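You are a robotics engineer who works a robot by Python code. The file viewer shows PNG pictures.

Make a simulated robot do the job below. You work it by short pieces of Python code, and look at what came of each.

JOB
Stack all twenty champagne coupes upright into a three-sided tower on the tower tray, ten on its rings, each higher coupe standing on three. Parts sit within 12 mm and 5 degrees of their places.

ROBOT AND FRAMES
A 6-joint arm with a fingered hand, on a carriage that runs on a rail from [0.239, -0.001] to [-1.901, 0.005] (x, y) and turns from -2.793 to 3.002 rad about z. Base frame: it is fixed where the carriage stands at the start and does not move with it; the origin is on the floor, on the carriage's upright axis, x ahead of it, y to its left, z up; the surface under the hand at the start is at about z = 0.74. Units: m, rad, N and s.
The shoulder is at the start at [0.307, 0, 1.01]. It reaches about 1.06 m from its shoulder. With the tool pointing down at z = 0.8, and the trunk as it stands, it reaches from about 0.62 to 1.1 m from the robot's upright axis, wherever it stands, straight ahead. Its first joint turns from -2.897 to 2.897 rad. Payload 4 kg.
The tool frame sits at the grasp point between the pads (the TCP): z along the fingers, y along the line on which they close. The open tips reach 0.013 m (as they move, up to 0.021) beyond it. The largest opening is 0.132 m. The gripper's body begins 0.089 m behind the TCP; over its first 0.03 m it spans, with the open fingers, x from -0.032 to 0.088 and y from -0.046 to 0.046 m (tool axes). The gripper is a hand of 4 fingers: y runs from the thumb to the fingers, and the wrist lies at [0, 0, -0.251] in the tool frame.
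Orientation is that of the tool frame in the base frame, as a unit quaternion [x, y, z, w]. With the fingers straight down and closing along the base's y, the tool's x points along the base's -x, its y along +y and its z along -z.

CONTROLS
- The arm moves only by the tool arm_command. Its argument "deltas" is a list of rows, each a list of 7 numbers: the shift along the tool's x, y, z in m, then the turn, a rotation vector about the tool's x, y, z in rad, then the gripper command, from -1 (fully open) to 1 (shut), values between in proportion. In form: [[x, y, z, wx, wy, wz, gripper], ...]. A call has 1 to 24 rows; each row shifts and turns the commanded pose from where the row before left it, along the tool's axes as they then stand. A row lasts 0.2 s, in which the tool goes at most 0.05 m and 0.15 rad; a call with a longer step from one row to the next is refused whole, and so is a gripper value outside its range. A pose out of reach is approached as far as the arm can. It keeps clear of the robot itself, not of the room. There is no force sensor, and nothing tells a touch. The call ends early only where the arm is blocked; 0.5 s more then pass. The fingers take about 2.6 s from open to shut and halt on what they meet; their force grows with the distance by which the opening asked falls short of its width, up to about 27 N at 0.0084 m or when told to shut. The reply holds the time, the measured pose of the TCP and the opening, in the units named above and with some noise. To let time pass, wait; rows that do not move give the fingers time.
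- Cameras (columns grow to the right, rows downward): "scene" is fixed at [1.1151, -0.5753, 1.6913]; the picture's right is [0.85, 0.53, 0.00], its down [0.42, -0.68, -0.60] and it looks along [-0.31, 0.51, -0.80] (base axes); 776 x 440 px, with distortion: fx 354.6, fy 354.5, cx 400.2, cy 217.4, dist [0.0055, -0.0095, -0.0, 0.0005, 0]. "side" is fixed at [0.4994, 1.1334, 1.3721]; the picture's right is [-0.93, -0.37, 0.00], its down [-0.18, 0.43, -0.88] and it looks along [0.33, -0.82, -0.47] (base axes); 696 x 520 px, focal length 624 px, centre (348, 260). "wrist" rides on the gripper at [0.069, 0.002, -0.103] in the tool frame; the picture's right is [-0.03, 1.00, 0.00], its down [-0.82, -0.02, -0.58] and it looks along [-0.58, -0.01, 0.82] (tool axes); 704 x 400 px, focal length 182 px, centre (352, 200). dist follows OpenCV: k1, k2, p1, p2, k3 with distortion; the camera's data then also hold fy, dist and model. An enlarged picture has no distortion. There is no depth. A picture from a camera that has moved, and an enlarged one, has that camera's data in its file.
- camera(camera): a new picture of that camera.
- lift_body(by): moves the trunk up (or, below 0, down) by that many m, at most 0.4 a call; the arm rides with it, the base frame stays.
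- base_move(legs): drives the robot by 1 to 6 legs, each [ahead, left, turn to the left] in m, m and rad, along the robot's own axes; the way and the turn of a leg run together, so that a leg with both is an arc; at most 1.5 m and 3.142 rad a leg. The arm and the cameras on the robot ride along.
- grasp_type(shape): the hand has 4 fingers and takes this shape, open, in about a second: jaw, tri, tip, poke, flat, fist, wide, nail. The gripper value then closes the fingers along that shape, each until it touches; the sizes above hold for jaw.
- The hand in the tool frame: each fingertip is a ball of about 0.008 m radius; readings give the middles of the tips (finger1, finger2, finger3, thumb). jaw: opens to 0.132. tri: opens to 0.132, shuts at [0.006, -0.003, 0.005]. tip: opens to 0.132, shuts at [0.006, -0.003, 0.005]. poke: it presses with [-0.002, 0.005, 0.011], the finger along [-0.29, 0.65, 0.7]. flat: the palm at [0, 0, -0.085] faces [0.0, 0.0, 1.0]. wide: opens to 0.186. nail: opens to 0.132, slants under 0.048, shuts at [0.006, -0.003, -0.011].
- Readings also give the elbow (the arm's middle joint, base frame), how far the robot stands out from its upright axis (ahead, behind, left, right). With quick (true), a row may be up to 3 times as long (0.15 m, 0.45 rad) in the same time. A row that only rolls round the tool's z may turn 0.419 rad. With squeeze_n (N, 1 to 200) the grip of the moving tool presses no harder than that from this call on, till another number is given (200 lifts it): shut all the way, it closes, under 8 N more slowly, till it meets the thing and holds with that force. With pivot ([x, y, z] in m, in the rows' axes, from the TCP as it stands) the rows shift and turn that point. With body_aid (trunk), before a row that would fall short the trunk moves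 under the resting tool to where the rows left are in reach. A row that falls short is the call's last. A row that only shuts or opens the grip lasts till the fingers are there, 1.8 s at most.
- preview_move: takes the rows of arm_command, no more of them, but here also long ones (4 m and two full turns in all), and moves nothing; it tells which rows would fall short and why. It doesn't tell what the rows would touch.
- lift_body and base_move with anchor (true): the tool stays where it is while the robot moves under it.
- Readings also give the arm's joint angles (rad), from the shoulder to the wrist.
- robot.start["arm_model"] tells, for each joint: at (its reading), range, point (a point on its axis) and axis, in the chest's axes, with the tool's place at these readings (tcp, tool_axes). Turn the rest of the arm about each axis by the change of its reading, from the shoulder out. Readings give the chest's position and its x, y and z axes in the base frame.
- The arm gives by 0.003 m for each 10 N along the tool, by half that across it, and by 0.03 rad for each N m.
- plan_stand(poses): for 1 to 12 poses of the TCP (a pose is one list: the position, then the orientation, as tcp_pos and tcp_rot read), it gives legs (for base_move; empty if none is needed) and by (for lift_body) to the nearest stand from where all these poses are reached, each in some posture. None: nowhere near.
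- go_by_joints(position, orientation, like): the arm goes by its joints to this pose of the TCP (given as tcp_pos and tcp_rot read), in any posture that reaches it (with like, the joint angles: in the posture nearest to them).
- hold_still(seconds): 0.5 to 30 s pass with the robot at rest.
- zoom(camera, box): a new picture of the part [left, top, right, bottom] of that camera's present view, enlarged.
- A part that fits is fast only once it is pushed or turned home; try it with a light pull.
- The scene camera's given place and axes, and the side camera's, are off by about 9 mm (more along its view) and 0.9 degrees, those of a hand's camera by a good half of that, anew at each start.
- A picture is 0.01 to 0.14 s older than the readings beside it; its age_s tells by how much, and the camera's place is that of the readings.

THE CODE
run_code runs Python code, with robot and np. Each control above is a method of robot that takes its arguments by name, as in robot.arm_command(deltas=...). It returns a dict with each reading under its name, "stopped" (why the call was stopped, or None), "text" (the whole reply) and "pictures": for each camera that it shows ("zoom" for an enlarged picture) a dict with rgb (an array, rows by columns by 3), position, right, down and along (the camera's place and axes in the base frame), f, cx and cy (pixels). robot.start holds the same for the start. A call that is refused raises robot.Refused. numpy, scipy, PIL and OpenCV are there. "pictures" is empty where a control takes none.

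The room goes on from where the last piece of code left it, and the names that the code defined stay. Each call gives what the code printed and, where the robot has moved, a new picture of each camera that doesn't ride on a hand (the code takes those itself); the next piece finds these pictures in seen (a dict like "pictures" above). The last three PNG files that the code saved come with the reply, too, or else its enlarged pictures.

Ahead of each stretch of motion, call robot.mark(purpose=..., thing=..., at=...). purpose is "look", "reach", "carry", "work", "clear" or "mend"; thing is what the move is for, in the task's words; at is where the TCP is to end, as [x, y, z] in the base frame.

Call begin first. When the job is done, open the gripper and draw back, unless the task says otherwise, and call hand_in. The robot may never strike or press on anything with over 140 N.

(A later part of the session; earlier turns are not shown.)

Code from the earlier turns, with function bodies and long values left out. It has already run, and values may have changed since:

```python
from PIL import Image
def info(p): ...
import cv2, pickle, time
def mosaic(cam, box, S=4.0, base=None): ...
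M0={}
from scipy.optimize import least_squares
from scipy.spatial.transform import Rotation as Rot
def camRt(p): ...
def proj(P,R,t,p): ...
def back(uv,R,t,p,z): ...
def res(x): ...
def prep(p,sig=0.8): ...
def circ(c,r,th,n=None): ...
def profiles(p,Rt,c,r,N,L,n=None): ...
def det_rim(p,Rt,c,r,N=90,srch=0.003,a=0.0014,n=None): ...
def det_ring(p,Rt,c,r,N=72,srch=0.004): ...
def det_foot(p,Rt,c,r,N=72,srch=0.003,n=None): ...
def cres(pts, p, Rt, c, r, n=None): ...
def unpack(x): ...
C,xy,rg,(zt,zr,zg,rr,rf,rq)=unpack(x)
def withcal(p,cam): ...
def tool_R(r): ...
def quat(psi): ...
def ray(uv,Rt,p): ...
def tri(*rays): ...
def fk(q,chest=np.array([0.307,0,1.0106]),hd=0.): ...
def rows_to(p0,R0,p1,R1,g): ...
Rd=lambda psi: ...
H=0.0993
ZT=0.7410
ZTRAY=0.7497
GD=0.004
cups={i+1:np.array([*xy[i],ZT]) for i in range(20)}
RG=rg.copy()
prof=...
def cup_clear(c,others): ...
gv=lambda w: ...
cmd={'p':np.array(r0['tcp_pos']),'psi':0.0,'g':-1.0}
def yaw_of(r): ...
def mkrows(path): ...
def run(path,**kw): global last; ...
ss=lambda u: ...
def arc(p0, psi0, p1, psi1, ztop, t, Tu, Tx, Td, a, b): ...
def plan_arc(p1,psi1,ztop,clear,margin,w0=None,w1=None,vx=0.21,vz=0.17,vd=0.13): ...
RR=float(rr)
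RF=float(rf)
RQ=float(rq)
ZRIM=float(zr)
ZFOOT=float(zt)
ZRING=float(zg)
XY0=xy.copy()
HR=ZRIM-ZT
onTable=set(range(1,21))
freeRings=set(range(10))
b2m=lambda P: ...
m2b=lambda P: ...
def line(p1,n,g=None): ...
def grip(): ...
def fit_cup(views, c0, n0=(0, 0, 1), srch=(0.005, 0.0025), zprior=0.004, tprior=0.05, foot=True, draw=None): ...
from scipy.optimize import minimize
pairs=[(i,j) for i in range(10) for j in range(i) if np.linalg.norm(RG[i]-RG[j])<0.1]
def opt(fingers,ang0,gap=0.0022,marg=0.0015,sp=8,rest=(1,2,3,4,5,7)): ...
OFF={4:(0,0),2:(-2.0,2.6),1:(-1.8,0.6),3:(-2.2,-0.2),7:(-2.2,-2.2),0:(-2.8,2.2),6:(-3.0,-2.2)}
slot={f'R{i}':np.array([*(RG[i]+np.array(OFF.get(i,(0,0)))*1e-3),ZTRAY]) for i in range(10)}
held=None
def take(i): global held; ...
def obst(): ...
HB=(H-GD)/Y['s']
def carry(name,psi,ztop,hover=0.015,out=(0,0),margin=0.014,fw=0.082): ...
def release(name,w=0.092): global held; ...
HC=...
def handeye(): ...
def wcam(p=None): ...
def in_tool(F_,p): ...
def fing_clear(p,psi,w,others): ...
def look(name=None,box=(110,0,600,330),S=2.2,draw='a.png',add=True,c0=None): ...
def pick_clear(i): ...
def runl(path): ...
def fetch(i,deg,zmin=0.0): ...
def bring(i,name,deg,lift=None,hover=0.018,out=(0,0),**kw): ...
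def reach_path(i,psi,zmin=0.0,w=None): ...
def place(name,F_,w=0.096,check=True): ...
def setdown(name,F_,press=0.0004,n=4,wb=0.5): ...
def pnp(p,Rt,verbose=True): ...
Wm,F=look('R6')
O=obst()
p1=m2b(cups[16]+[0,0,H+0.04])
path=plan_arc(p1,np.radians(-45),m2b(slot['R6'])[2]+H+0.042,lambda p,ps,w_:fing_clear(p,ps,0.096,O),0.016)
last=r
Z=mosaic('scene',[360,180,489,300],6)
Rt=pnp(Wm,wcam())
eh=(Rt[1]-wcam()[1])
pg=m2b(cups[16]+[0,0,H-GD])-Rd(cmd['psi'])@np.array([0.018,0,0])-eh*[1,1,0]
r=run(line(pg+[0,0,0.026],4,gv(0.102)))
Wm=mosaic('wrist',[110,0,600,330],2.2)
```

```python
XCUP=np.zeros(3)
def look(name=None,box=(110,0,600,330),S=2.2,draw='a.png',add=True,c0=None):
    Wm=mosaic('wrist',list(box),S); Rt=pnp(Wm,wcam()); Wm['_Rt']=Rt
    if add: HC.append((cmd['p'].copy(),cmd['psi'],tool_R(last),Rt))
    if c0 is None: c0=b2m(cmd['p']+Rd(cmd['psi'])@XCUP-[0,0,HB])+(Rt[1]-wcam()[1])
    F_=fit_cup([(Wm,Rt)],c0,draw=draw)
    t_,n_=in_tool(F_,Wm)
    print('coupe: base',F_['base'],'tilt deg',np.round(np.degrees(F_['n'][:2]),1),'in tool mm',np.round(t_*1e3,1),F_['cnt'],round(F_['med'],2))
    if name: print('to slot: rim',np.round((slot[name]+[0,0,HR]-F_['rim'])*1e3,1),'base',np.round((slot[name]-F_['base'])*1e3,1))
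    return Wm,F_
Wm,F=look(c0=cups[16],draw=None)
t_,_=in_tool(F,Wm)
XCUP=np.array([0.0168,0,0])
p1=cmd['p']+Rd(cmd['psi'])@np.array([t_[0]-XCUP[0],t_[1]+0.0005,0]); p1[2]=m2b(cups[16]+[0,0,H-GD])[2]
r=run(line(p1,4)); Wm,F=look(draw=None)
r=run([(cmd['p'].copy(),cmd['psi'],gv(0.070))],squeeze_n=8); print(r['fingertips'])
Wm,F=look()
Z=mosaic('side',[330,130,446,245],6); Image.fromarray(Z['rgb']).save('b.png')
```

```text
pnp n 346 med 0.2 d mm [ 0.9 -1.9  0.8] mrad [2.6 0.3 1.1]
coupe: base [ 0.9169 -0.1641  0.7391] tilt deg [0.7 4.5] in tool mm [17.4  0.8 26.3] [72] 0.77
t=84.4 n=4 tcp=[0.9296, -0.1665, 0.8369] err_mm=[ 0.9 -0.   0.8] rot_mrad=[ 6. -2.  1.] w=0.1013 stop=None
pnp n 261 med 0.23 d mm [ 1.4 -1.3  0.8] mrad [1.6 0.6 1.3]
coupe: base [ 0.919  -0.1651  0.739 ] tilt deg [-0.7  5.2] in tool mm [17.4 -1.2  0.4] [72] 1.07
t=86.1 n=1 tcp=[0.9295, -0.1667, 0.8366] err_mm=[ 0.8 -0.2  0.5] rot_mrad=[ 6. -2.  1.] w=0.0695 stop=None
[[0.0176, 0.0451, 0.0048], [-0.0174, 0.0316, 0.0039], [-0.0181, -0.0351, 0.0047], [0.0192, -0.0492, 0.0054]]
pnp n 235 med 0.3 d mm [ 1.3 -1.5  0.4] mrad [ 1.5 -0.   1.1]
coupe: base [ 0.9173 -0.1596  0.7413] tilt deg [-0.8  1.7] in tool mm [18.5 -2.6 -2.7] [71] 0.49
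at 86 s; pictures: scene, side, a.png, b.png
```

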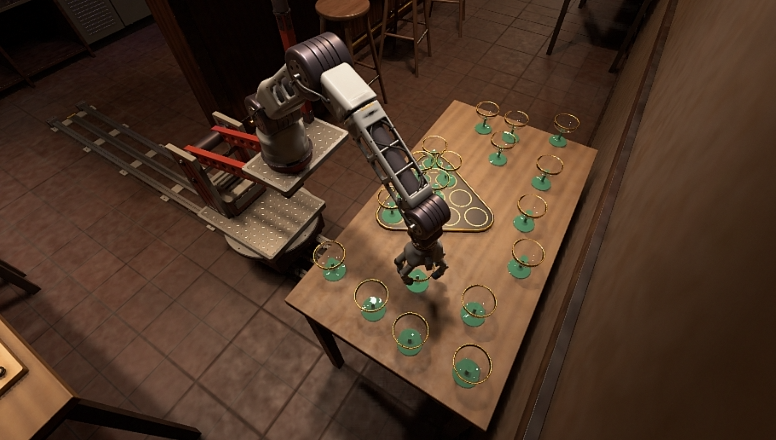

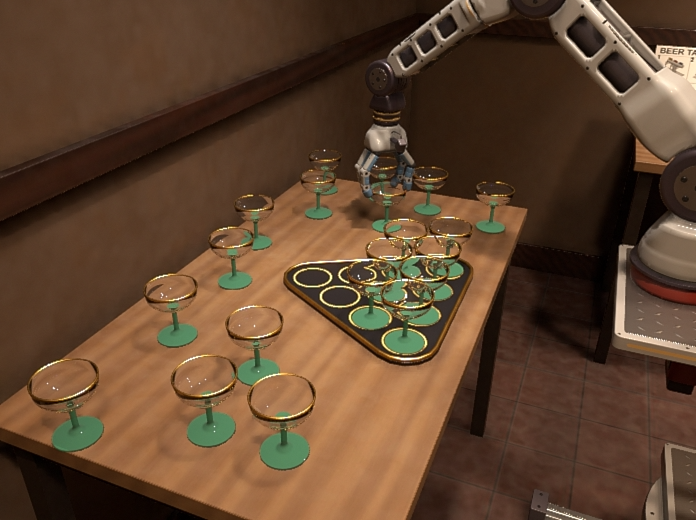

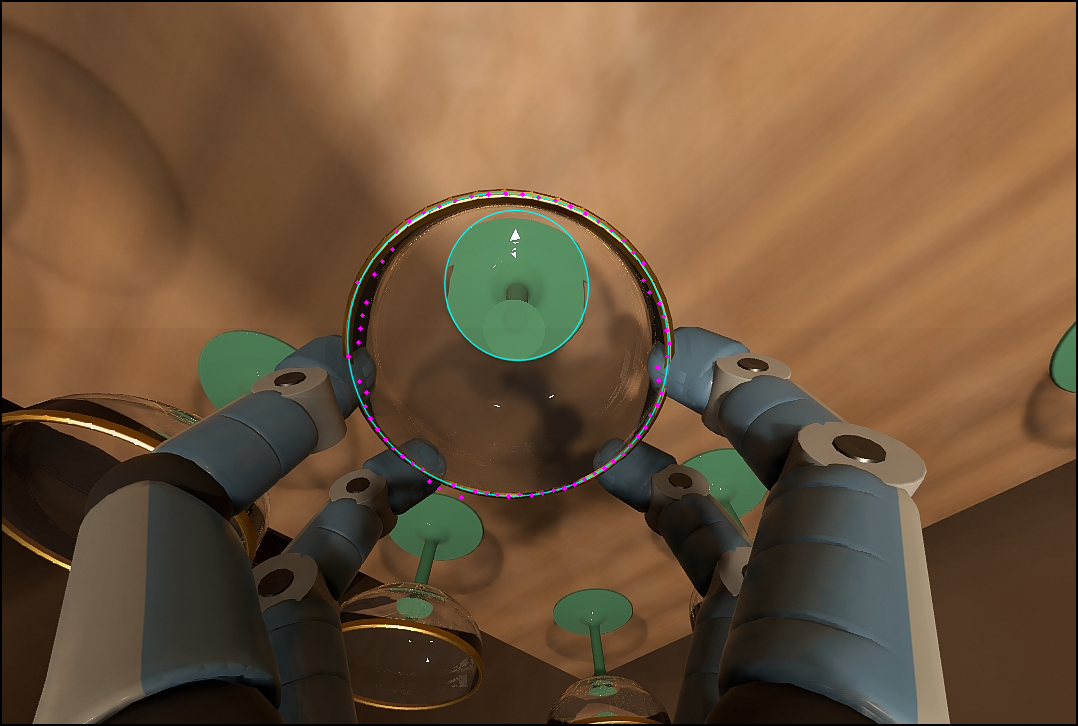

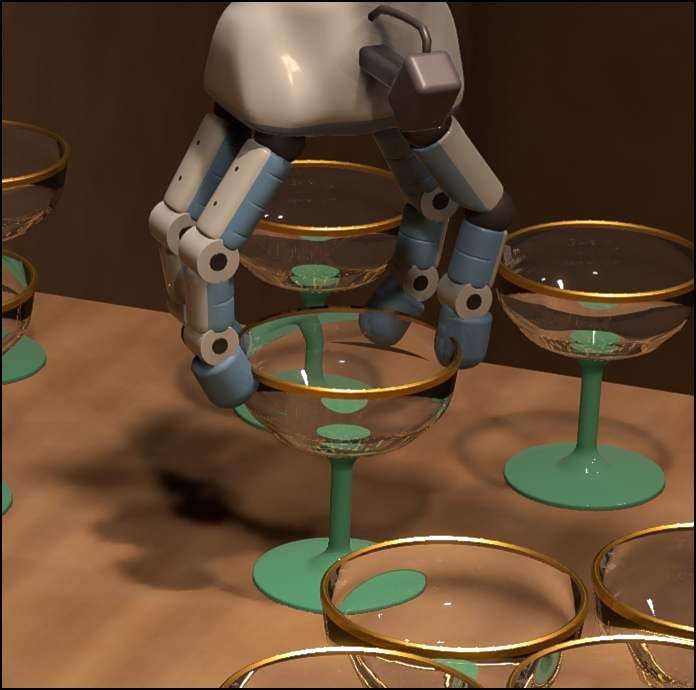

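```python
def det_rim(p,Rt,c,r,N=90,srch=0.003,a=0.0014,n=None):
    sc0=p['f']/((np.array(c)-Rt[1])@Rt[0])[2]
    th,uv,nn,sc,s,pr,ok=profiles(p,Rt,c,r,N,int(sc0*(srch+2.2*a))+3,n)
    gold=np.clip((0.36-(pr[...,2]+2)/(pr[...,0]+2))/0.14,0,1)*np.clip((pr[...,0]-25)/25,0,1)
    gold=np.maximum(gold,np.clip((pr[...,0]-225)/25,0,1))
    lp=np.log(pr+12)
    g=np.linalg.norm(np.gradient(lp,axis=1),axis=2)*4
    out=[]
    for i in np.where(ok)[0]:
        best=(0,0,0); m=np.abs(s)<=srch*sc[i]; cg=np.cumsum(gold[i])*0.25
        for w in a*sc[i]*np.linspace(0.7,1.35,7):
            gi=(np.interp(s[m]+w,s,cg)-np.interp(s[m]-w,s,cg))/(2*w)
            e=np.sqrt(np.interp(s[m]-w,s,g[i])*np.interp(s[m]+w,s,g[i]))*gi**1.5
            j=e.argmax()
            if e[j]>best[0]: best=(e[j],s[m][j],w)
        if best[0]>0.03: out.append([*(uv[i]+best[1]*nn[i]),th[i],best[2]/sc[i]])
    return np.array(out).reshape(-1,4)
def fixed_view(cam,c,S=6):
    p0=robot.start['pictures'][cam]; u=proj(np.array(c)+[0,0,0.05],*C[cam],p0)[0]
    Hh,Ww=p0['rgb'].shape[:2]; w,h=Ww/S,Hh/S
    l=float(np.clip(u[0]-w/2,0,Ww-w)); t=float(np.clip(u[1]-h/2,0,Hh-h))
    return robot.zoom(camera=cam,box=[l,t,l+w,t+h])['pictures']['zoom'],C[cam]
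def fitall(Wm,c0,cams=('side','scene'),draw=None):
    vs=[(Wm,Wm['_Rt'])]+[fixed_view(k,c0,5 if k=='side' else 6) for k in cams]
    F_=fit_cup(vs,c0,draw=draw,srch=(0.004,0.002))
    print('all: base',F_['base'],'rim',F_['rim'],'tilt',np.round(np.degrees(F_['n'][:2]),1),'in tool',np.round(in_tool(F_,Wm)[0]*1e3,1),F_['cnt'],round(F_['med'],2))
    return F_
F=fitall(Wm,cups[16],draw='a.png'); print(cups[16])
Wm,F1=look(add=False,draw=None)
```

```text
all: base [ 0.9159 -0.1572  0.7411] rim [ 0.9161 -0.1566  0.8391] tilt [0.2 0.4] in tool [18.4 -2.4 -2.5] [64, 45, 91, 25, 57] 1.37
[ 0.9166 -0.1566  0.741 ]
pnp n 212 med 0.24 d mm [ 1.2 -1.   0.3] mrad [ 0.2 -0.8  0.9]
coupe: base [ 0.9143 -0.1567  0.7419] tilt deg [ 1.6 -0.3] in tool mm [17.1 -2.3 -3.3] [63] 0.47
at 86 s; pictures: a.png
```

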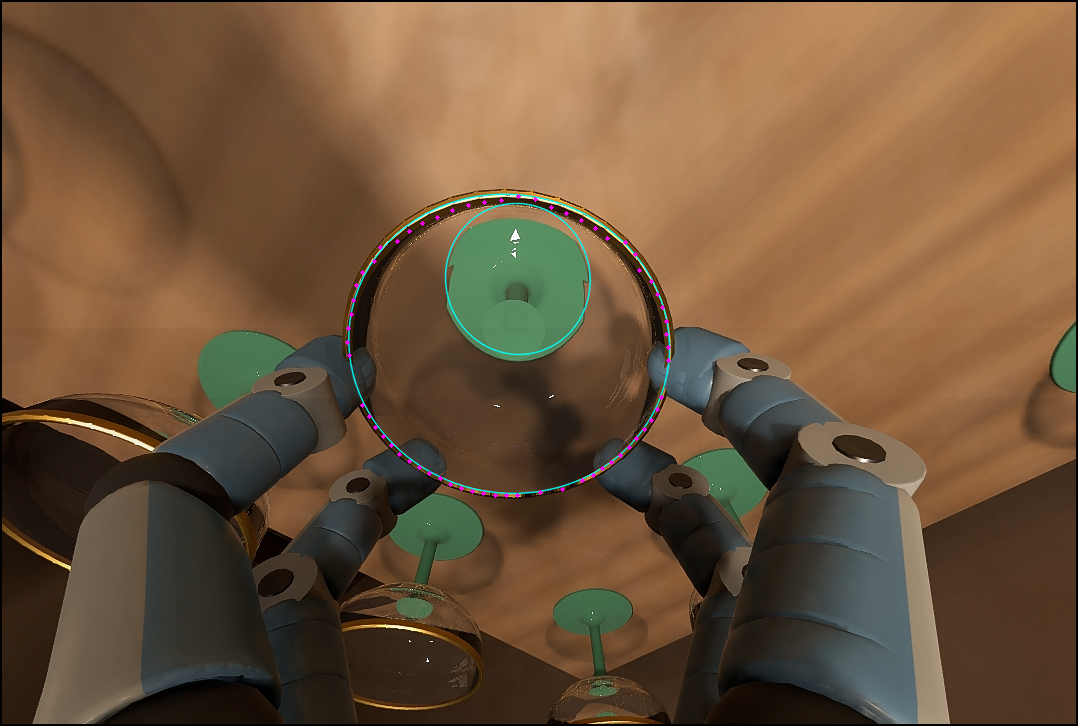

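```python
take(16); XCUP=np.array([0.0178,-0.002,0])
OFF.update({8:(2.0,-2.0)}); slot['R8'][:2]=RG[8]+np.array(OFF[8])*1e-3
robot.mark(purpose='carry',thing='champagne coupe',at=[float(v) for v in m2b(slot['R8'])+[0,0,HB]-Rd(-np.pi/3)@XCUP])
r=run(line(cmd['p']+[0,0,0.006],3)); print(r['fingertips'])
Wprev=Wm
Wm,F1=look(draw=None); F=fitall(Wm,b2m(cmd['p']+Rd(cmd['psi'])@XCUP-[0,0,HB]))
Image.fromarray(np.hstack([Wprev['rgb'][170:520,300:720],Wm['rgb'][170:520,300:720]])).resize((1680,700),Image.LANCZOS).save('a.png')
```

```text
t=87.2 n=3 tcp=[0.9295, -0.1674, 0.8421] err_mm=[ 0.8 -0.9 -0. ] rot_mrad=[ 6. -2.  1.] w=0.071 stop=None
[[0.0176, 0.0451, 0.0048], [-0.0182, 0.0346, 0.0042], [-0.0173, -0.0358, 0.0045], [0.0194, -0.0498, 0.0057]]
pnp n 169 med 0.18 d mm [ 1.3 -1.8  0.6] mrad [3.8 0.3 0.5]
coupe: base [ 0.9137 -0.1569  0.7478] tilt deg [ 2.  -0.3] in tool mm [17.1 -2.  -3. ] [65] 0.46
all: base [ 0.9161 -0.1572  0.7476] rim [ 0.9159 -0.1567  0.8456] tilt [-0.1  0.3] in tool [18.4 -2.4 -2.9] [66, 45, 73, 24, 57] 0.95
at 87 s; pictures: scene, side, a.png
```

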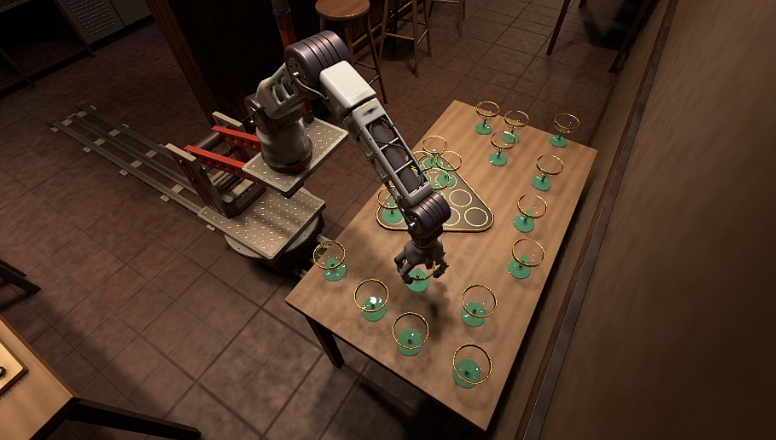

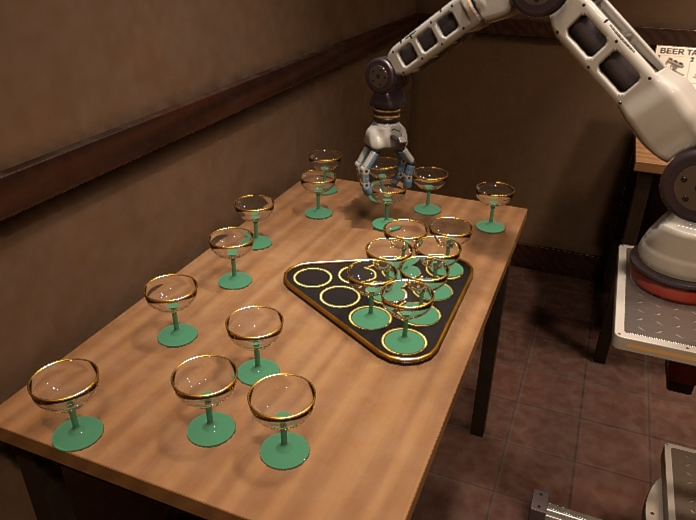

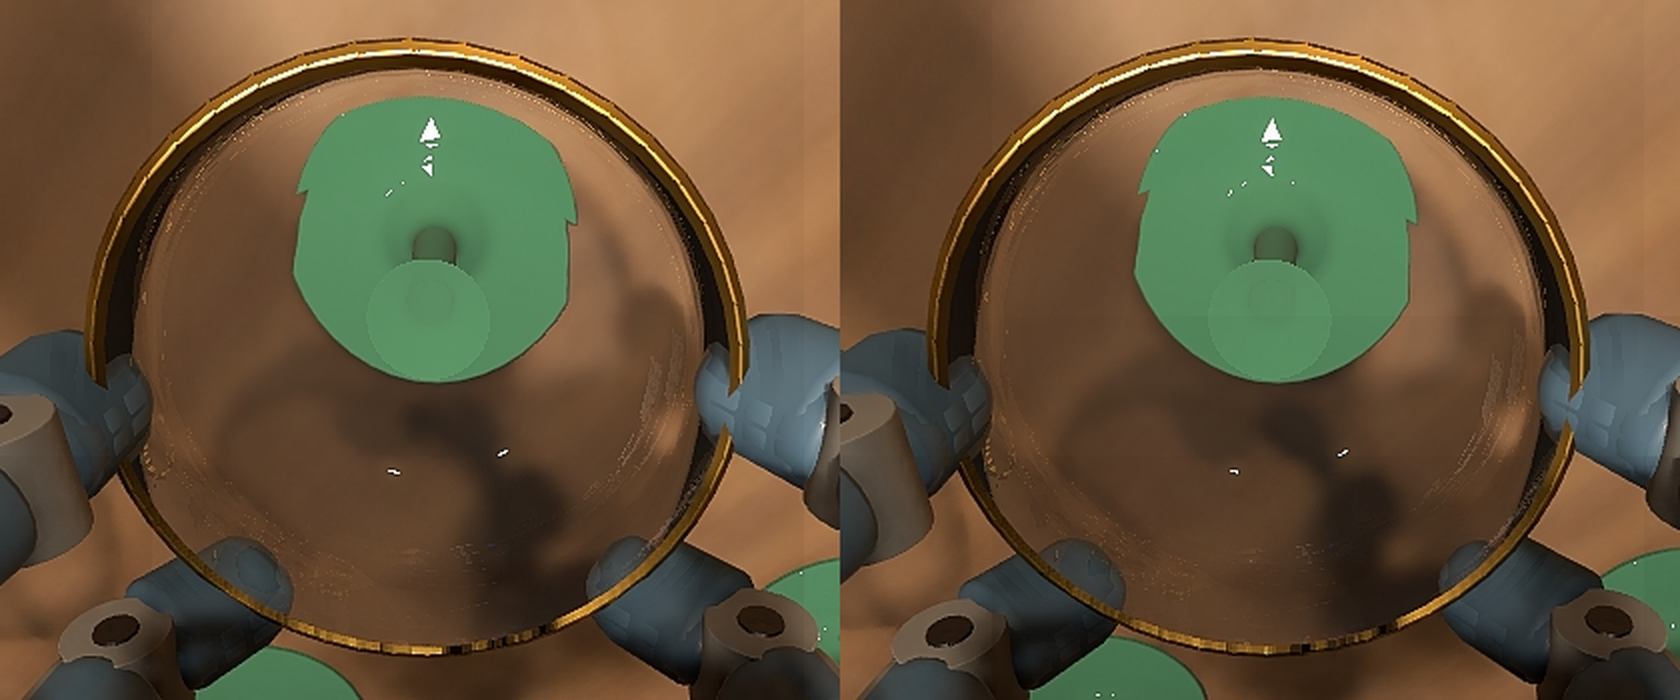

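```python
def survey(names,boxes={'scene':[365,105,505,245],'side':[270,60,490,365]},draw=True,freez=False):
    V=[(mosaic('scene',boxes['scene'],6),C['scene']),(mosaic('side',boxes['side'],4),C['side'])]
    for p,_ in V: prep(p)
    out={}
    for k in names:
        c=cups[k]+[0,0,HR]; c0=c.copy(); n=np.array([0,0,1.]); v=np.r_[c,0,0]
        for sr in (0.003,0.0018):
            n=np.array([v[3],v[4],1]); ob=[(p,Rt,det_rim(p,Rt,v[:3],RR,N=100,srch=sr,a=0.0012,n=n)) for p,Rt in V]
            ob=[o for o in ob if len(o[2])>5]
            f=lambda v: np.concatenate([cres(pts,p,Rt,v[:3],RR,[v[3],v[4],1]) for p,Rt,pts in ob]+[[(v[2]-c0[2])/(0.003 if freez else 1e-4)],v[3:]/(0.05 if freez else 1e-4)])
            s=least_squares(f,v,loss='cauchy',f_scale=0.8,x_scale=[1e-3]*3+[1e-2]*2); v=s.x
        out[k]=v[:3]-[0,0,HR]
        nom=NOM[k] if k in NOM else cups[k]
        print(k,'from nominal mm',np.round((out[k]-nom)*1e3,1),'from believed',np.round((out[k]-cups[k])*1e3,1),'tilt',np.round(np.degrees(v[3:]),1),[len(o[2]) for o in ob],round(float(np.median(np.abs(s.fun))),2))
    if draw:
        for (p,Rt),fn in zip(V,['a.png','b.png']):
            im=p['rgb'].copy()
            if draw>1:
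                for k in names: cv2.polylines(im,[(proj(circ(out[k]+[0,0,HR],RR,np.linspace(0,6.283,90)),*Rt,p)*16-8).astype(np.int32)],True,(0,255,255),1,cv2.LINE_AA,4)
            Image.fromarray(im).save(fn)
    return out
NOM={f'R{i}':np.array([*RG[i],ZTRAY]) for i in range(10)}
S=survey([k for k in cups if isinstance(k,str)],boxes={'scene':[365,115,505,245],'side':[270,200,490,365]},draw=2)
```

```text
R4 from nominal mm [-0.2 -0.9 -1.2] from believed [-0.2 -0.9 -1.2] tilt [-0.  0.] [40, 99] 1.16
R7 from nominal mm [-4.5  1.2  0. ] from believed [-2.1  3.8  0. ] tilt [-0.  0.] [87] 0.85
R3 from nominal mm [-3.8  4.3 -0. ] from believed [-1.2  3.6 -0. ] tilt [-0.  0.] [22, 99] 1.2
R1 from nominal mm [-3.1  0.9 -2.5] from believed [-0.6 -0.4 -2.5] tilt [-0.  0.] [45, 100] 0.87
R2 from nominal mm [-2.3  3.3 -2.6] from believed [-0.7 -0.2 -2.6] tilt [-0.  0.] [74, 100] 1.04
R0 from nominal mm [-1.3  2.4 -3. ] from believed [ 0.4 -0.3 -3. ] tilt [-0.  0.] [71, 99] 0.92
R6 from nominal mm [-3.2 -4.5 -2.1] from believed [-0.  -0.1 -2.1] tilt [-0.  0.] [45, 97] 0.78
at 87 s; pictures: a.png, b.png
```

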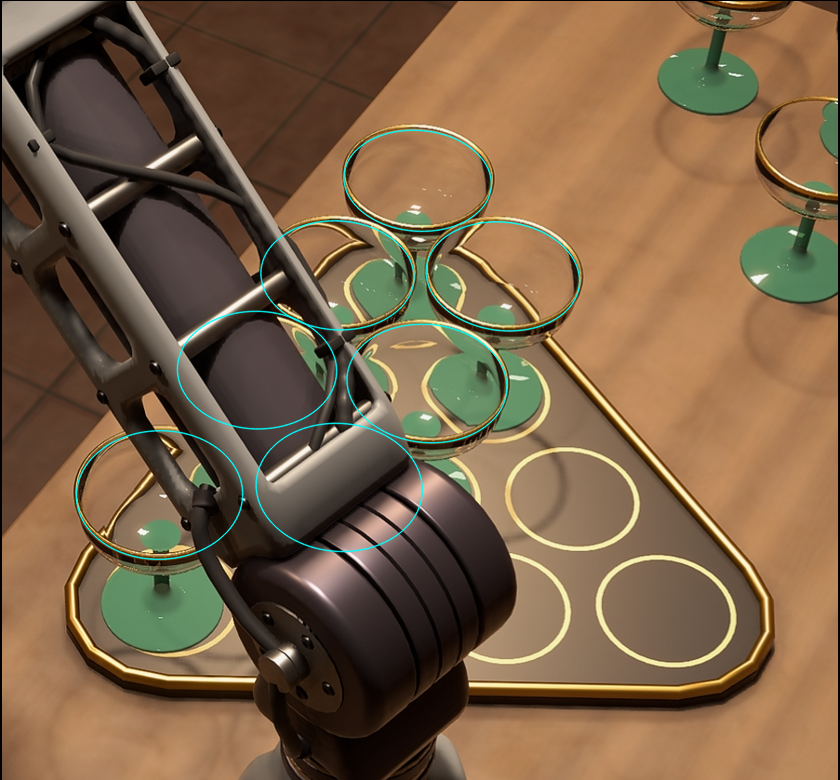

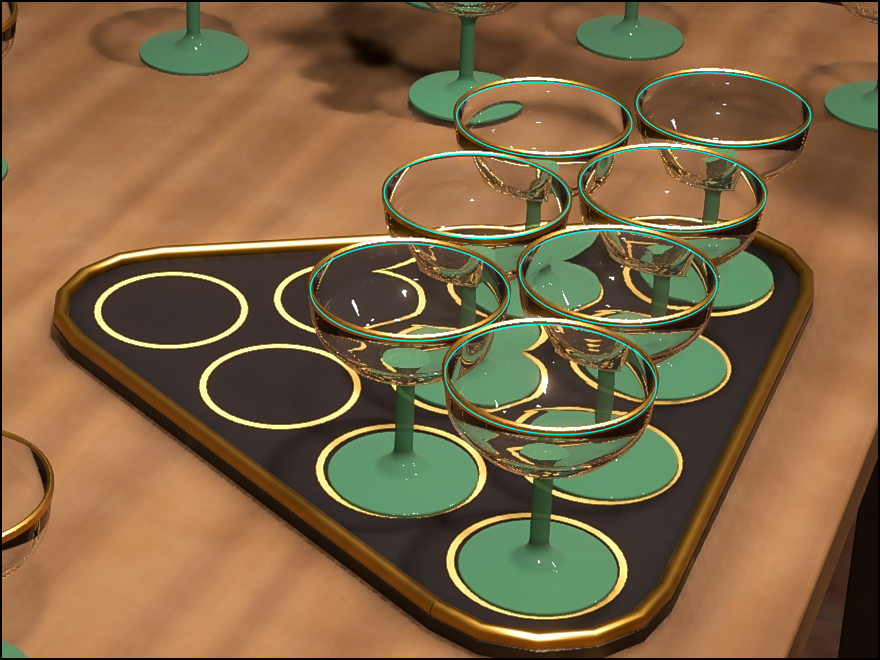

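```python
def det_rim(p,Rt,c,r,N=90,srch=0.003,a=0.0014,n=None):
    sc0=p['f']/((np.array(c)-Rt[1])@Rt[0])[2]
    th,uv,nn,sc,s,pr,ok=profiles(p,Rt,c,r,N,int(sc0*(srch+2.2*a))+3,n)
    g=np.linalg.norm(np.gradient(np.log(pr+20),axis=1),axis=2)*4
    br=np.clip(pr[...,0]-0.8*pr[...,2]*(pr[...,0]<215),0,110)/110
    out=[]
    for i in np.where(ok)[0]:
        best=(0,0,0); m=np.abs(s)<=srch*sc[i]; cg=np.cumsum(br[i])*0.25
        for w in a*sc[i]*np.linspace(0.75,1.35,7):
            gi=(np.interp(s[m]+w,s,cg)-np.interp(s[m]-w,s,cg))/(2*w)
            e=np.sqrt(np.interp(s[m]-w,s,g[i])*np.interp(s[m]+w,s,g[i]))*gi
            j=e.argmax()
            if e[j]>best[0]: best=(e[j],s[m][j],w)
        if best[0]>0.025: out.append([*(uv[i]+best[1]*nn[i]),th[i],best[2]/sc[i]])
    return np.array(out).reshape(-1,4)
for i in (7,9,12,19):
    F_=fit_cup([(M0['scene'],C['scene']),(M0['side'],C['side'])],[*XY0[i-1],ZT],srch=(0.003,0.002),foot=False); print(i,np.round((F_['rim']-[*XY0[i-1],ZRIM])*1e3,1),F_['n'],F_['med'])
F_=fit_cup([(Wm,Wm['_Rt'])],F['base'],draw='a.png'); print(F_,F)
for k in cups:
    if isinstance(k,str): print(k,np.round((cups[k]-NOM[k])*1e3,1))
def opt2(xc,m,gap=0.0028):
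    def un(v): return {5:RG[5]+v[:2]*1e-3,8:RG[8]+v[2:4]*1e-3,9:RG[9]+v[4:6]*1e-3,**{j:cups[f'R{j}'][:2] for j in(2,4,7)}}
    def cons(v):
        P=un(v); R=Rd(v[6])[:2,:2]
        o=[(np.linalg.norm(P[i]-P[j])-0.088-gap)*1e3 for i,j in pairs if i in P and j in P and {i,j}&{5,8,9}]
        o+=list(m*m-np.sum(v[:6].reshape(3,2)**2,1))
        for sy in (1,-1):
            q=P[5]+R@np.array([0.018-xc,sy*0.0585]); o+=[(np.linalg.norm(q-P[j])-0.0545)*1e3-v[7] for j in(2,4,8)]
        return np.array(o)
    s=minimize(lambda v:-v[7]+0.002*np.sum(v[:6]**2),np.r_[np.zeros(6),0.5,0],constraints={'type':'ineq','fun':cons},method='SLSQP')
    print(xc,m,np.round(s.x[:6],1),round(np.degrees(s.x[6]),1),'margin',round(s.x[7],1)); return s.x
for xc in (0.018,0.0165):
    for m in (4,5,6,7): opt2(xc,m)
```

```text
7 [-0.6  0.9 -0.2] [-0.0204  0.0147  0.9997] 0.7556337010397507
9 [-0.5  0.9  0.2] [-0.0115  0.0116  0.9999] 0.7500241368738301
12 [-0.7  0.9  0.8] [0.0006 0.002  1.    ] 0.42943047377701926
19 [-0.8  1.   0.8] [-0.0041 -0.0021  1.    ] 0.5984357515467229
{'rim': array([ 0.9158, -0.1566,  0.8454]), 'base': array([ 0.9169, -0.1588,  0.7474]), 'n': array([-0.0107,  0.0223,  0.9997]), 'med': 0.4944021516081449, 'cnt': [68]} {'rim': array([ 0.9159, -0.1567,  0.8456]), 'base': array([ 0.9161, -0.1572,  0.7476]), 'n': array([-0.0017,  0.0053,  1.    ]), 'med': 0.9467205359739056, 'cnt': [66, 45, 73, 24, 57]}
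R4 [0. 0. 0.]
R7 [-2.5 -2.6  0. ]
R3 [-2.6  0.7  0. ]
R1 [-2.5  1.3  0. ]
R2 [-1.6  3.5  0. ]
R0 [-1.7  2.6  0. ]
R6 [-3.2 -4.4  0. ]
0.018 4 [ 3.5  2.  -2.  -3.5  1.7 -1.1] 28.5 margin 1.4
0.018 5 [ 4.3  2.6 -1.2 -4.8  2.  -1.3] 28.1 margin 2.7
0.018 6 [ 5.1  3.2 -0.7 -6.   2.3 -1.4] 27.7 margin 3.9
0.018 7 [ 5.9  3.8 -0.1 -7.   2.5 -1.6] 27.3 margin 5.1
0.0165 4 [ 3.5  2.  -2.  -3.5  1.7 -1.1] 28.5 margin 0.1
0.0165 5 [ 4.3  2.6 -1.2 -4.8  2.  -1.2] 28.0 margin 1.3
0.0165 6 [ 5.1  3.2 -0.7 -6.   2.3 -1.4] 27.7 margin 2.5
0.0165 7 [ 5.8  3.9 -0.1 -7.   2.5 -1.6] 27.3 margin 3.7
at 87 s; pictures: a.png
```

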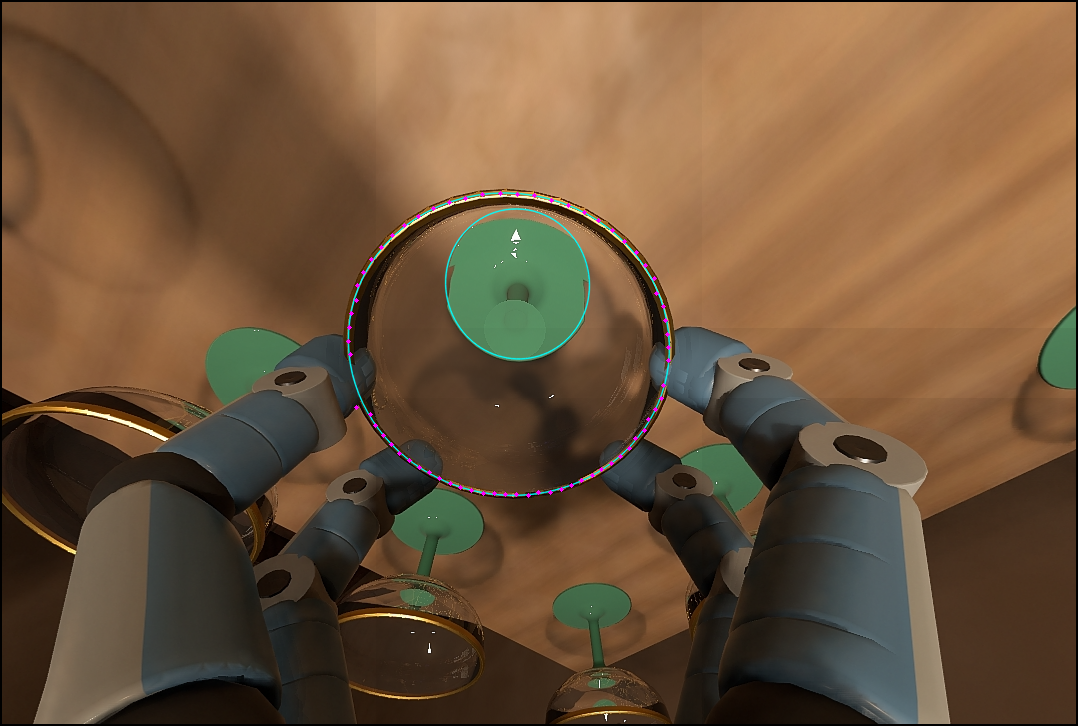

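```python
for i,o in {5:(4.8,2.9),8:(-0.3,-5.4),9:(3.4,-1.5)}.items(): slot[f'R{i}'][:2]=RG[i]+np.array(o)*1e-3
def tcp_for(name,psi): return m2b(slot[name])+[0,0,HB]-Rd(psi)@XCUP
def carry(name,psi,ztop,hover=0.015,out=(0,0),margin=0.014,fw=0.084):
    O=obst()
    def clear(p,ps,w): return min(cup_clear(p+Rd(ps)@XCUP-[0,0,HB],O),fing_clear(p,ps,fw,O),key=lambda a:a[0])
    p1=tcp_for(name,psi)+[out[0],out[1],hover]
    path=plan_arc(p1,psi,ztop,clear,margin)
    print('carry rows',len(path),'clear',[int(1e3*min(0.099,clear(p,ps,0)[0])) for p,ps,g in path])
    return path
path=carry('R8',np.radians(-8),cmd['p'][2]+0.034,0.018,(0.005,0))
robot.mark(purpose='carry',thing='champagne coupe',at=[float(v) for v in tcp_for('R8',np.radians(-8))])
r=run(path); print(r['fingertips'])
Wm,F1=look('R8'); F=fitall(Wm,b2m(cmd['p']+Rd(cmd['psi'])@XCUP-[0,0,HB])); print((slot['R8']-F['base'])*1e3)
```

```text
Traceback (most recent call last):
  File "code31", line 10, in <module>
    path=carry('R8',np.radians(-8),cmd['p'][2]+0.034,0.018,(0.005,0))
  File "code31", line 7, in carry
    path=plan_arc(p1,psi,ztop,clear,margin)
  File "code9", line 70, in plan_arc
    else: raise RuntimeError('no clear end')
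          ^^^^^^^^^^^^^^^^^^^^^^^^^^^^^^^^^^
RuntimeError: no clear end
at 87 s; pictures: none, as the robot has not moved
```

```python
VIA=None
def arc(p0,psi0,p1,psi1,ztop,t,Tu,Tx,Td,a,b):
    u=ss((t-a)/Tx)
    z=p0[2]+(ztop-p0[2])*ss(t/Tu)+(p1[2]-ztop)*ss((t-b)/Td)
    q=p0[:2]+(p1[:2]-p0[:2])*u if VIA is None else (1-u)**2*p0[:2]+2*u*(1-u)*np.array(VIA)+u*u*p1[:2]
    return np.array([*q,z]),psi0+(psi1-psi0)*u,u
VIA=(0.985,0.075)
try: path=carry('R8',np.radians(-8),cmd['p'][2]+0.034,0.018,(0.005,0))
finally: VIA=None
robot.mark(purpose='carry',thing='champagne coupe',at=[float(v) for v in tcp_for('R8',np.radians(-8))])
r=run(path); print(r['fingertips'])
Wm,F1=look('R8'); F=fitall(Wm,b2m(cmd['p']+Rd(cmd['psi'])@XCUP-[0,0,HB])); print((slot['R8']-F['base'])*1e3)
```

```text
carry rows 14 clear [39, 46, 68, 99, 99, 58, 45, 38, 30, 23, 16, 12, 10, 9]
t=90.5 n=14 tcp=[0.9108, 0.0955, 0.8631] err_mm=[ 0.7 -0.9  0.2] rot_mrad=[ 2.  2. -3.] w=0.0694 stop=None
[[0.0176, 0.0451, 0.0048], [-0.0177, 0.0325, 0.0047], [-0.018, -0.0351, 0.0052], [0.0194, -0.0498, 0.0057]]
pnp n 266 med 0.15 d mm [-0.3  0.1  0.8] mrad [ 0.6 -0.3  0.6]
coupe: base [0.8948 0.0944 0.7685] tilt deg [-1.6  0.6] in tool mm [18.4 -2.5 -2.8] [69] 0.57
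to slot: rim [ -4.    0.2 -18.7] base [ -6.8   1.3 -18.8]
all: base [0.8924 0.0947 0.7688] rim [0.8921 0.0957 0.8668] tilt [-0.2  0.6] in tool [18.3 -2.3 -3.1] [68, 66, 86, 58, 83] 1.27
[ -4.3107   0.9654 -19.0556]
at 90 s; pictures: scene, side, a.png
```

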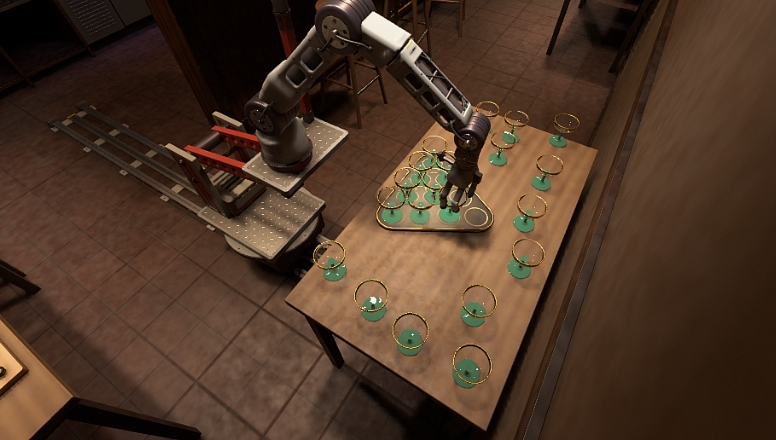

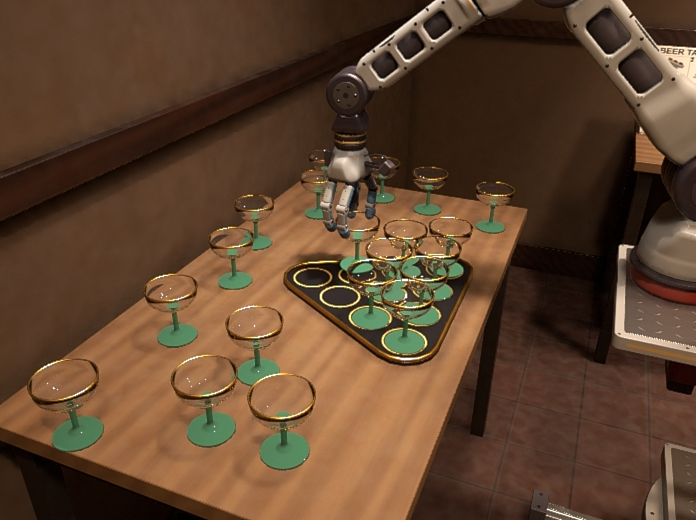

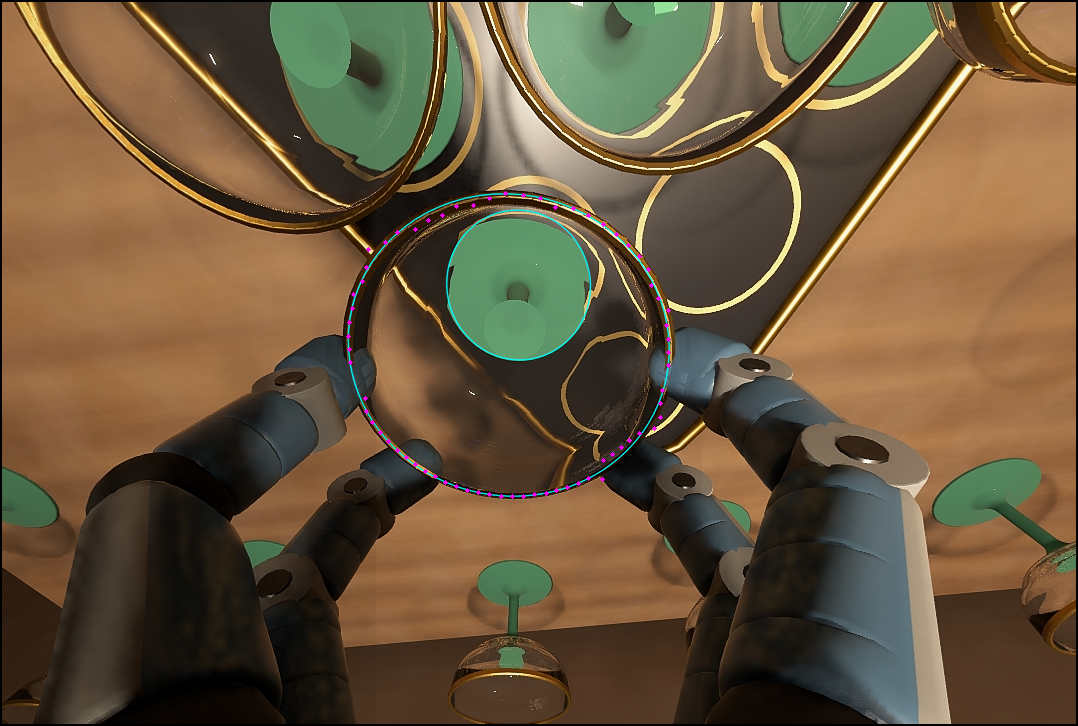

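```python
def setdown(name,F_,press=0.0004,n=4,wb=0.5):
    d=wb*(slot[name]-F_['base'])+(1-wb)*(slot[name]+[0,0,HR]-F_['rim'])
    d[2]+=0.0004-press
    assert np.linalg.norm(d[:2])<0.012 and -0.04<d[2]<0, d
    p0=cmd['p'].copy()
    path=[(p0+np.r_[d[:2]*ss(k/(n-0.5)),d[2]*ss(k/n)],cmd['psi'],cmd['g']) for k in range(1,n+1)]
    return run(path)
setdown('R8',F); r=release('R8',0.102); print(r['fingertips'])
Wm,F1=look('R8',draw=None); F=fitall(Wm,slot['R8']); print((slot['R8']-F['base'])*1e3)
cups['R8'][:2]=(F['base']+F['rim'])[:2]/2
XCUP=np.array([0.0172,-0.0005,0]); psi=np.radians(15)
O=obst(); p1=m2b(cups[7]+[0,0,H-GD])-Rd(psi)@XCUP
path=plan_arc(p1+[0,0,0.022],psi,m2b(slot['R8'])[2]+H+0.042,lambda p,ps,w_:fing_clear(p,ps,0.102,O),0.016)
print([int(1e3*min(0.099,fing_clear(p,ps,0.102,O)[0])) for p,ps,g in path])
print(robot.preview_move(deltas=mkrows(path))['text'])
robot.mark(purpose='reach',thing='champagne coupe',at=[float(v) for v in p1])
run(path)
Wm,F1=look(c0=cups[7],draw=None); F=fitall(Wm,cups[7],draw='a.png'); print(cups[7])
```

```text
t=91.8 n=4 tcp=[0.9058, 0.097, 0.8442] err_mm=[-0.2  0.2  0.3] rot_mrad=[ 2.  2. -3.] w=0.0712 stop=None
t=93.6 n=1 tcp=[0.9057, 0.097, 0.8445] err_mm=[-0.3  0.2  0.6] rot_mrad=[ 2.  2. -3.] w=0.102 stop=None
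[[0.0184, 0.0588, 0.0052], [-0.018, 0.0588, 0.0052], [-0.0179, -0.0589, 0.0054], [0.0187, -0.06, 0.0051]]
pnp n 264 med 0.16 d mm [0.4 0.8 0.7] mrad [-0.  -0.6  0.9]
coupe: base [0.8908 0.0951 0.7491] tilt deg [-1.4  0.2] in tool mm [18.3 -3.6 -2.5] [72] 0.53
to slot: rim [-0.4  0.2  0.6] base [-2.8  0.6  0.6]
all: base [0.8891 0.0953 0.7495] rim [0.8887 0.0959 0.8475] tilt [-0.3  0.4] in tool [18.2 -3.1 -2.9] [72, 70, 83, 57, 79] 1.47
[-1.0829  0.3545  0.2452]
[4, 19, 28, 28, 28, 28, 34, 63, 49, 37, 37, 37, 37, 34, 25, 15, 12]
every row is in reach
fingertips at the last pose, as now bent (base frame): [[0.908, 0.504, 0.854], [0.943, 0.513, 0.854], [0.974, 0.399, 0.854], [0.938, 0.389, 0.854]]
t=97.5 n=17 tcp=[0.9415, 0.452, 0.8589] err_mm=[1.1 0.2 0.5] rot_mrad=[-1. -6. -1.] w=0.1019 stop=None
pnp n 242 med 0.16 d mm [0.7 0.8 0.2] mrad [3.6 1.6 1.8]
coupe: base [0.9259 0.4444 0.7408] tilt deg [-1.1 -0.1] in tool mm [18.1 -1.3 19.3] [72] 0.48
all: base [0.9243 0.4439 0.7412] rim [0.9239 0.4443 0.8392] tilt [-0.3  0.2] in tool [18.1 -1.2 18.9] [72, 67, 87, 60, 105] 1.02
[0.9242 0.4442 0.741 ]
at 97 s; pictures: scene, side, a.png
```

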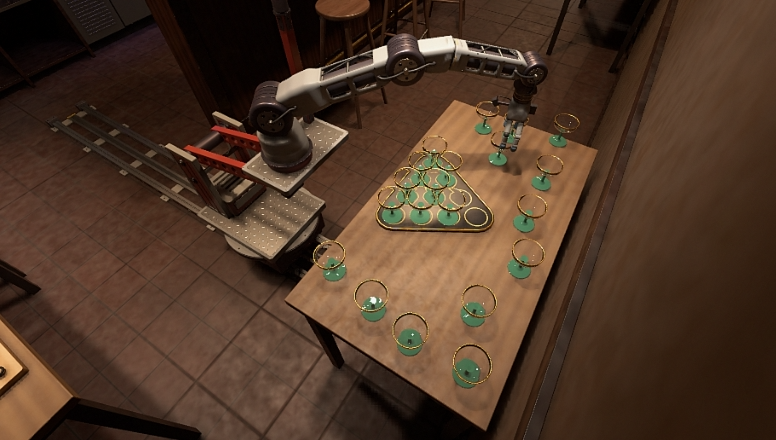

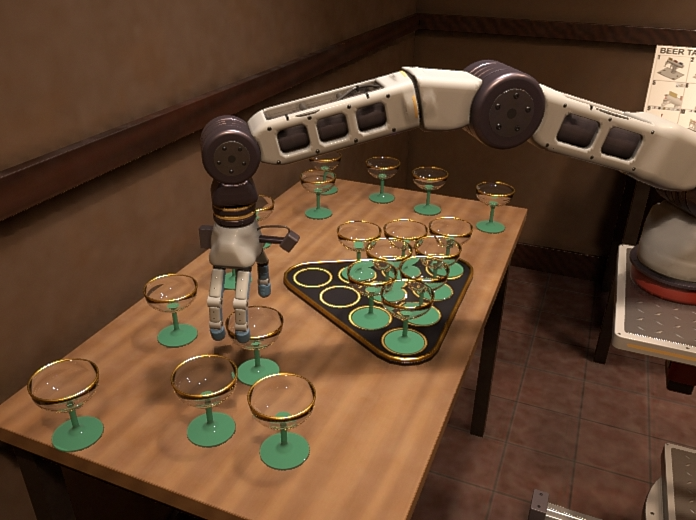

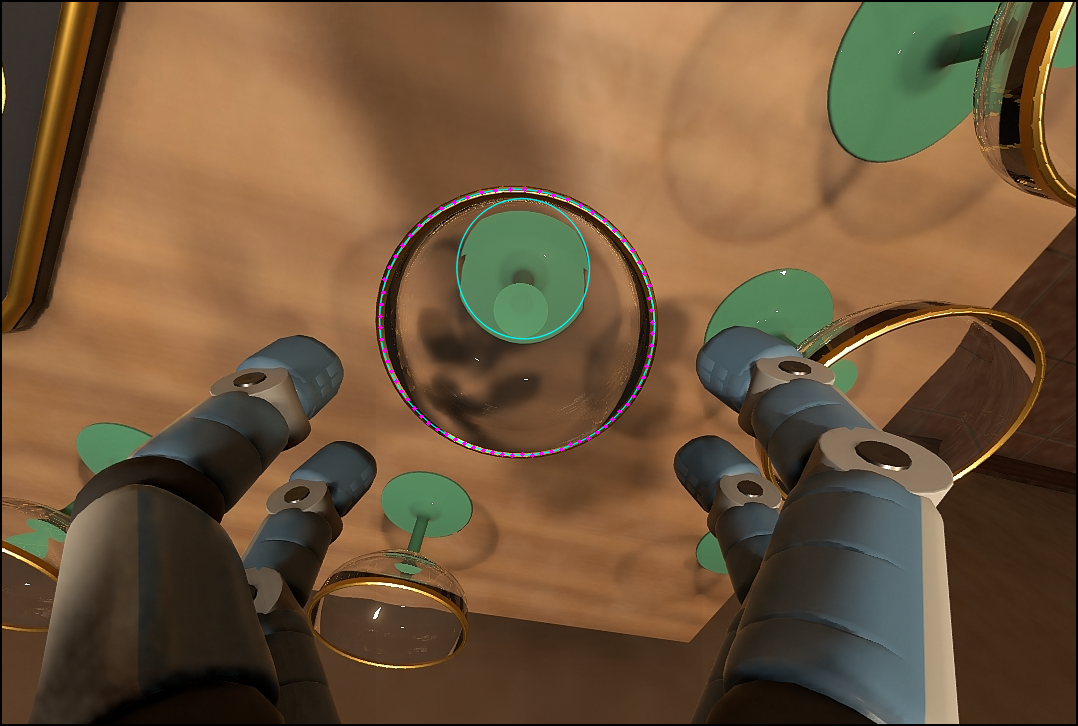

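```python
t_,_=in_tool(F,Wm); XCUP=np.array([0.0177,0,0])
p1=cmd['p']+Rd(cmd['psi'])@np.array([t_[0]-XCUP[0],t_[1],0]); p1[2]=m2b(cups[7]+[0,0,H-GD])[2]
r=run(line(p1,3))
r=run([(cmd['p'].copy(),cmd['psi'],gv(0.070))],squeeze_n=8); print(r['fingertips'])
Wm,F1=look(draw=None); F=fitall(Wm,cups[7],draw='a.png'); print(cups[7])
Image.fromarray(fixed_view('side',cups[7]+[0,0,0.04],5)[0]['rgb']).save('b.png')
```

```text
t=98.4 n=3 tcp=[0.9417, 0.4493, 0.8373] err_mm=[ 1.3 -1.2  0.9] rot_mrad=[-3. -6. -1.] w=0.1019 stop=None
t=99.9 n=1 tcp=[0.9417, 0.4493, 0.8369] err_mm=[ 1.3 -1.2  0.5] rot_mrad=[-3. -6. -1.] w=0.0684 stop=None
[[0.018, 0.0458, 0.0047], [-0.0184, 0.0316, 0.0037], [-0.0179, -0.0332, 0.0037], [0.019, -0.0495, 0.0049]]
pnp n 189 med 0.18 d mm [ 0.9  0.9 -0.5] mrad [ 1.5 -0.2  2.4]
coupe: base [0.9268 0.4439 0.7408] tilt deg [-1.8 -0.6] in tool mm [18.5 -1.1 -3.2] [69] 0.42
all: base [0.925  0.443  0.7418] rim [0.9237 0.4428 0.8398] tilt [-0.8 -0.1] in tool [18.6 -1.2 -4.2] [69, 63, 90, 60, 114] 1.13
[0.9242 0.4442 0.741 ]
at 100 s; pictures: scene, side, a.png, b.png
```

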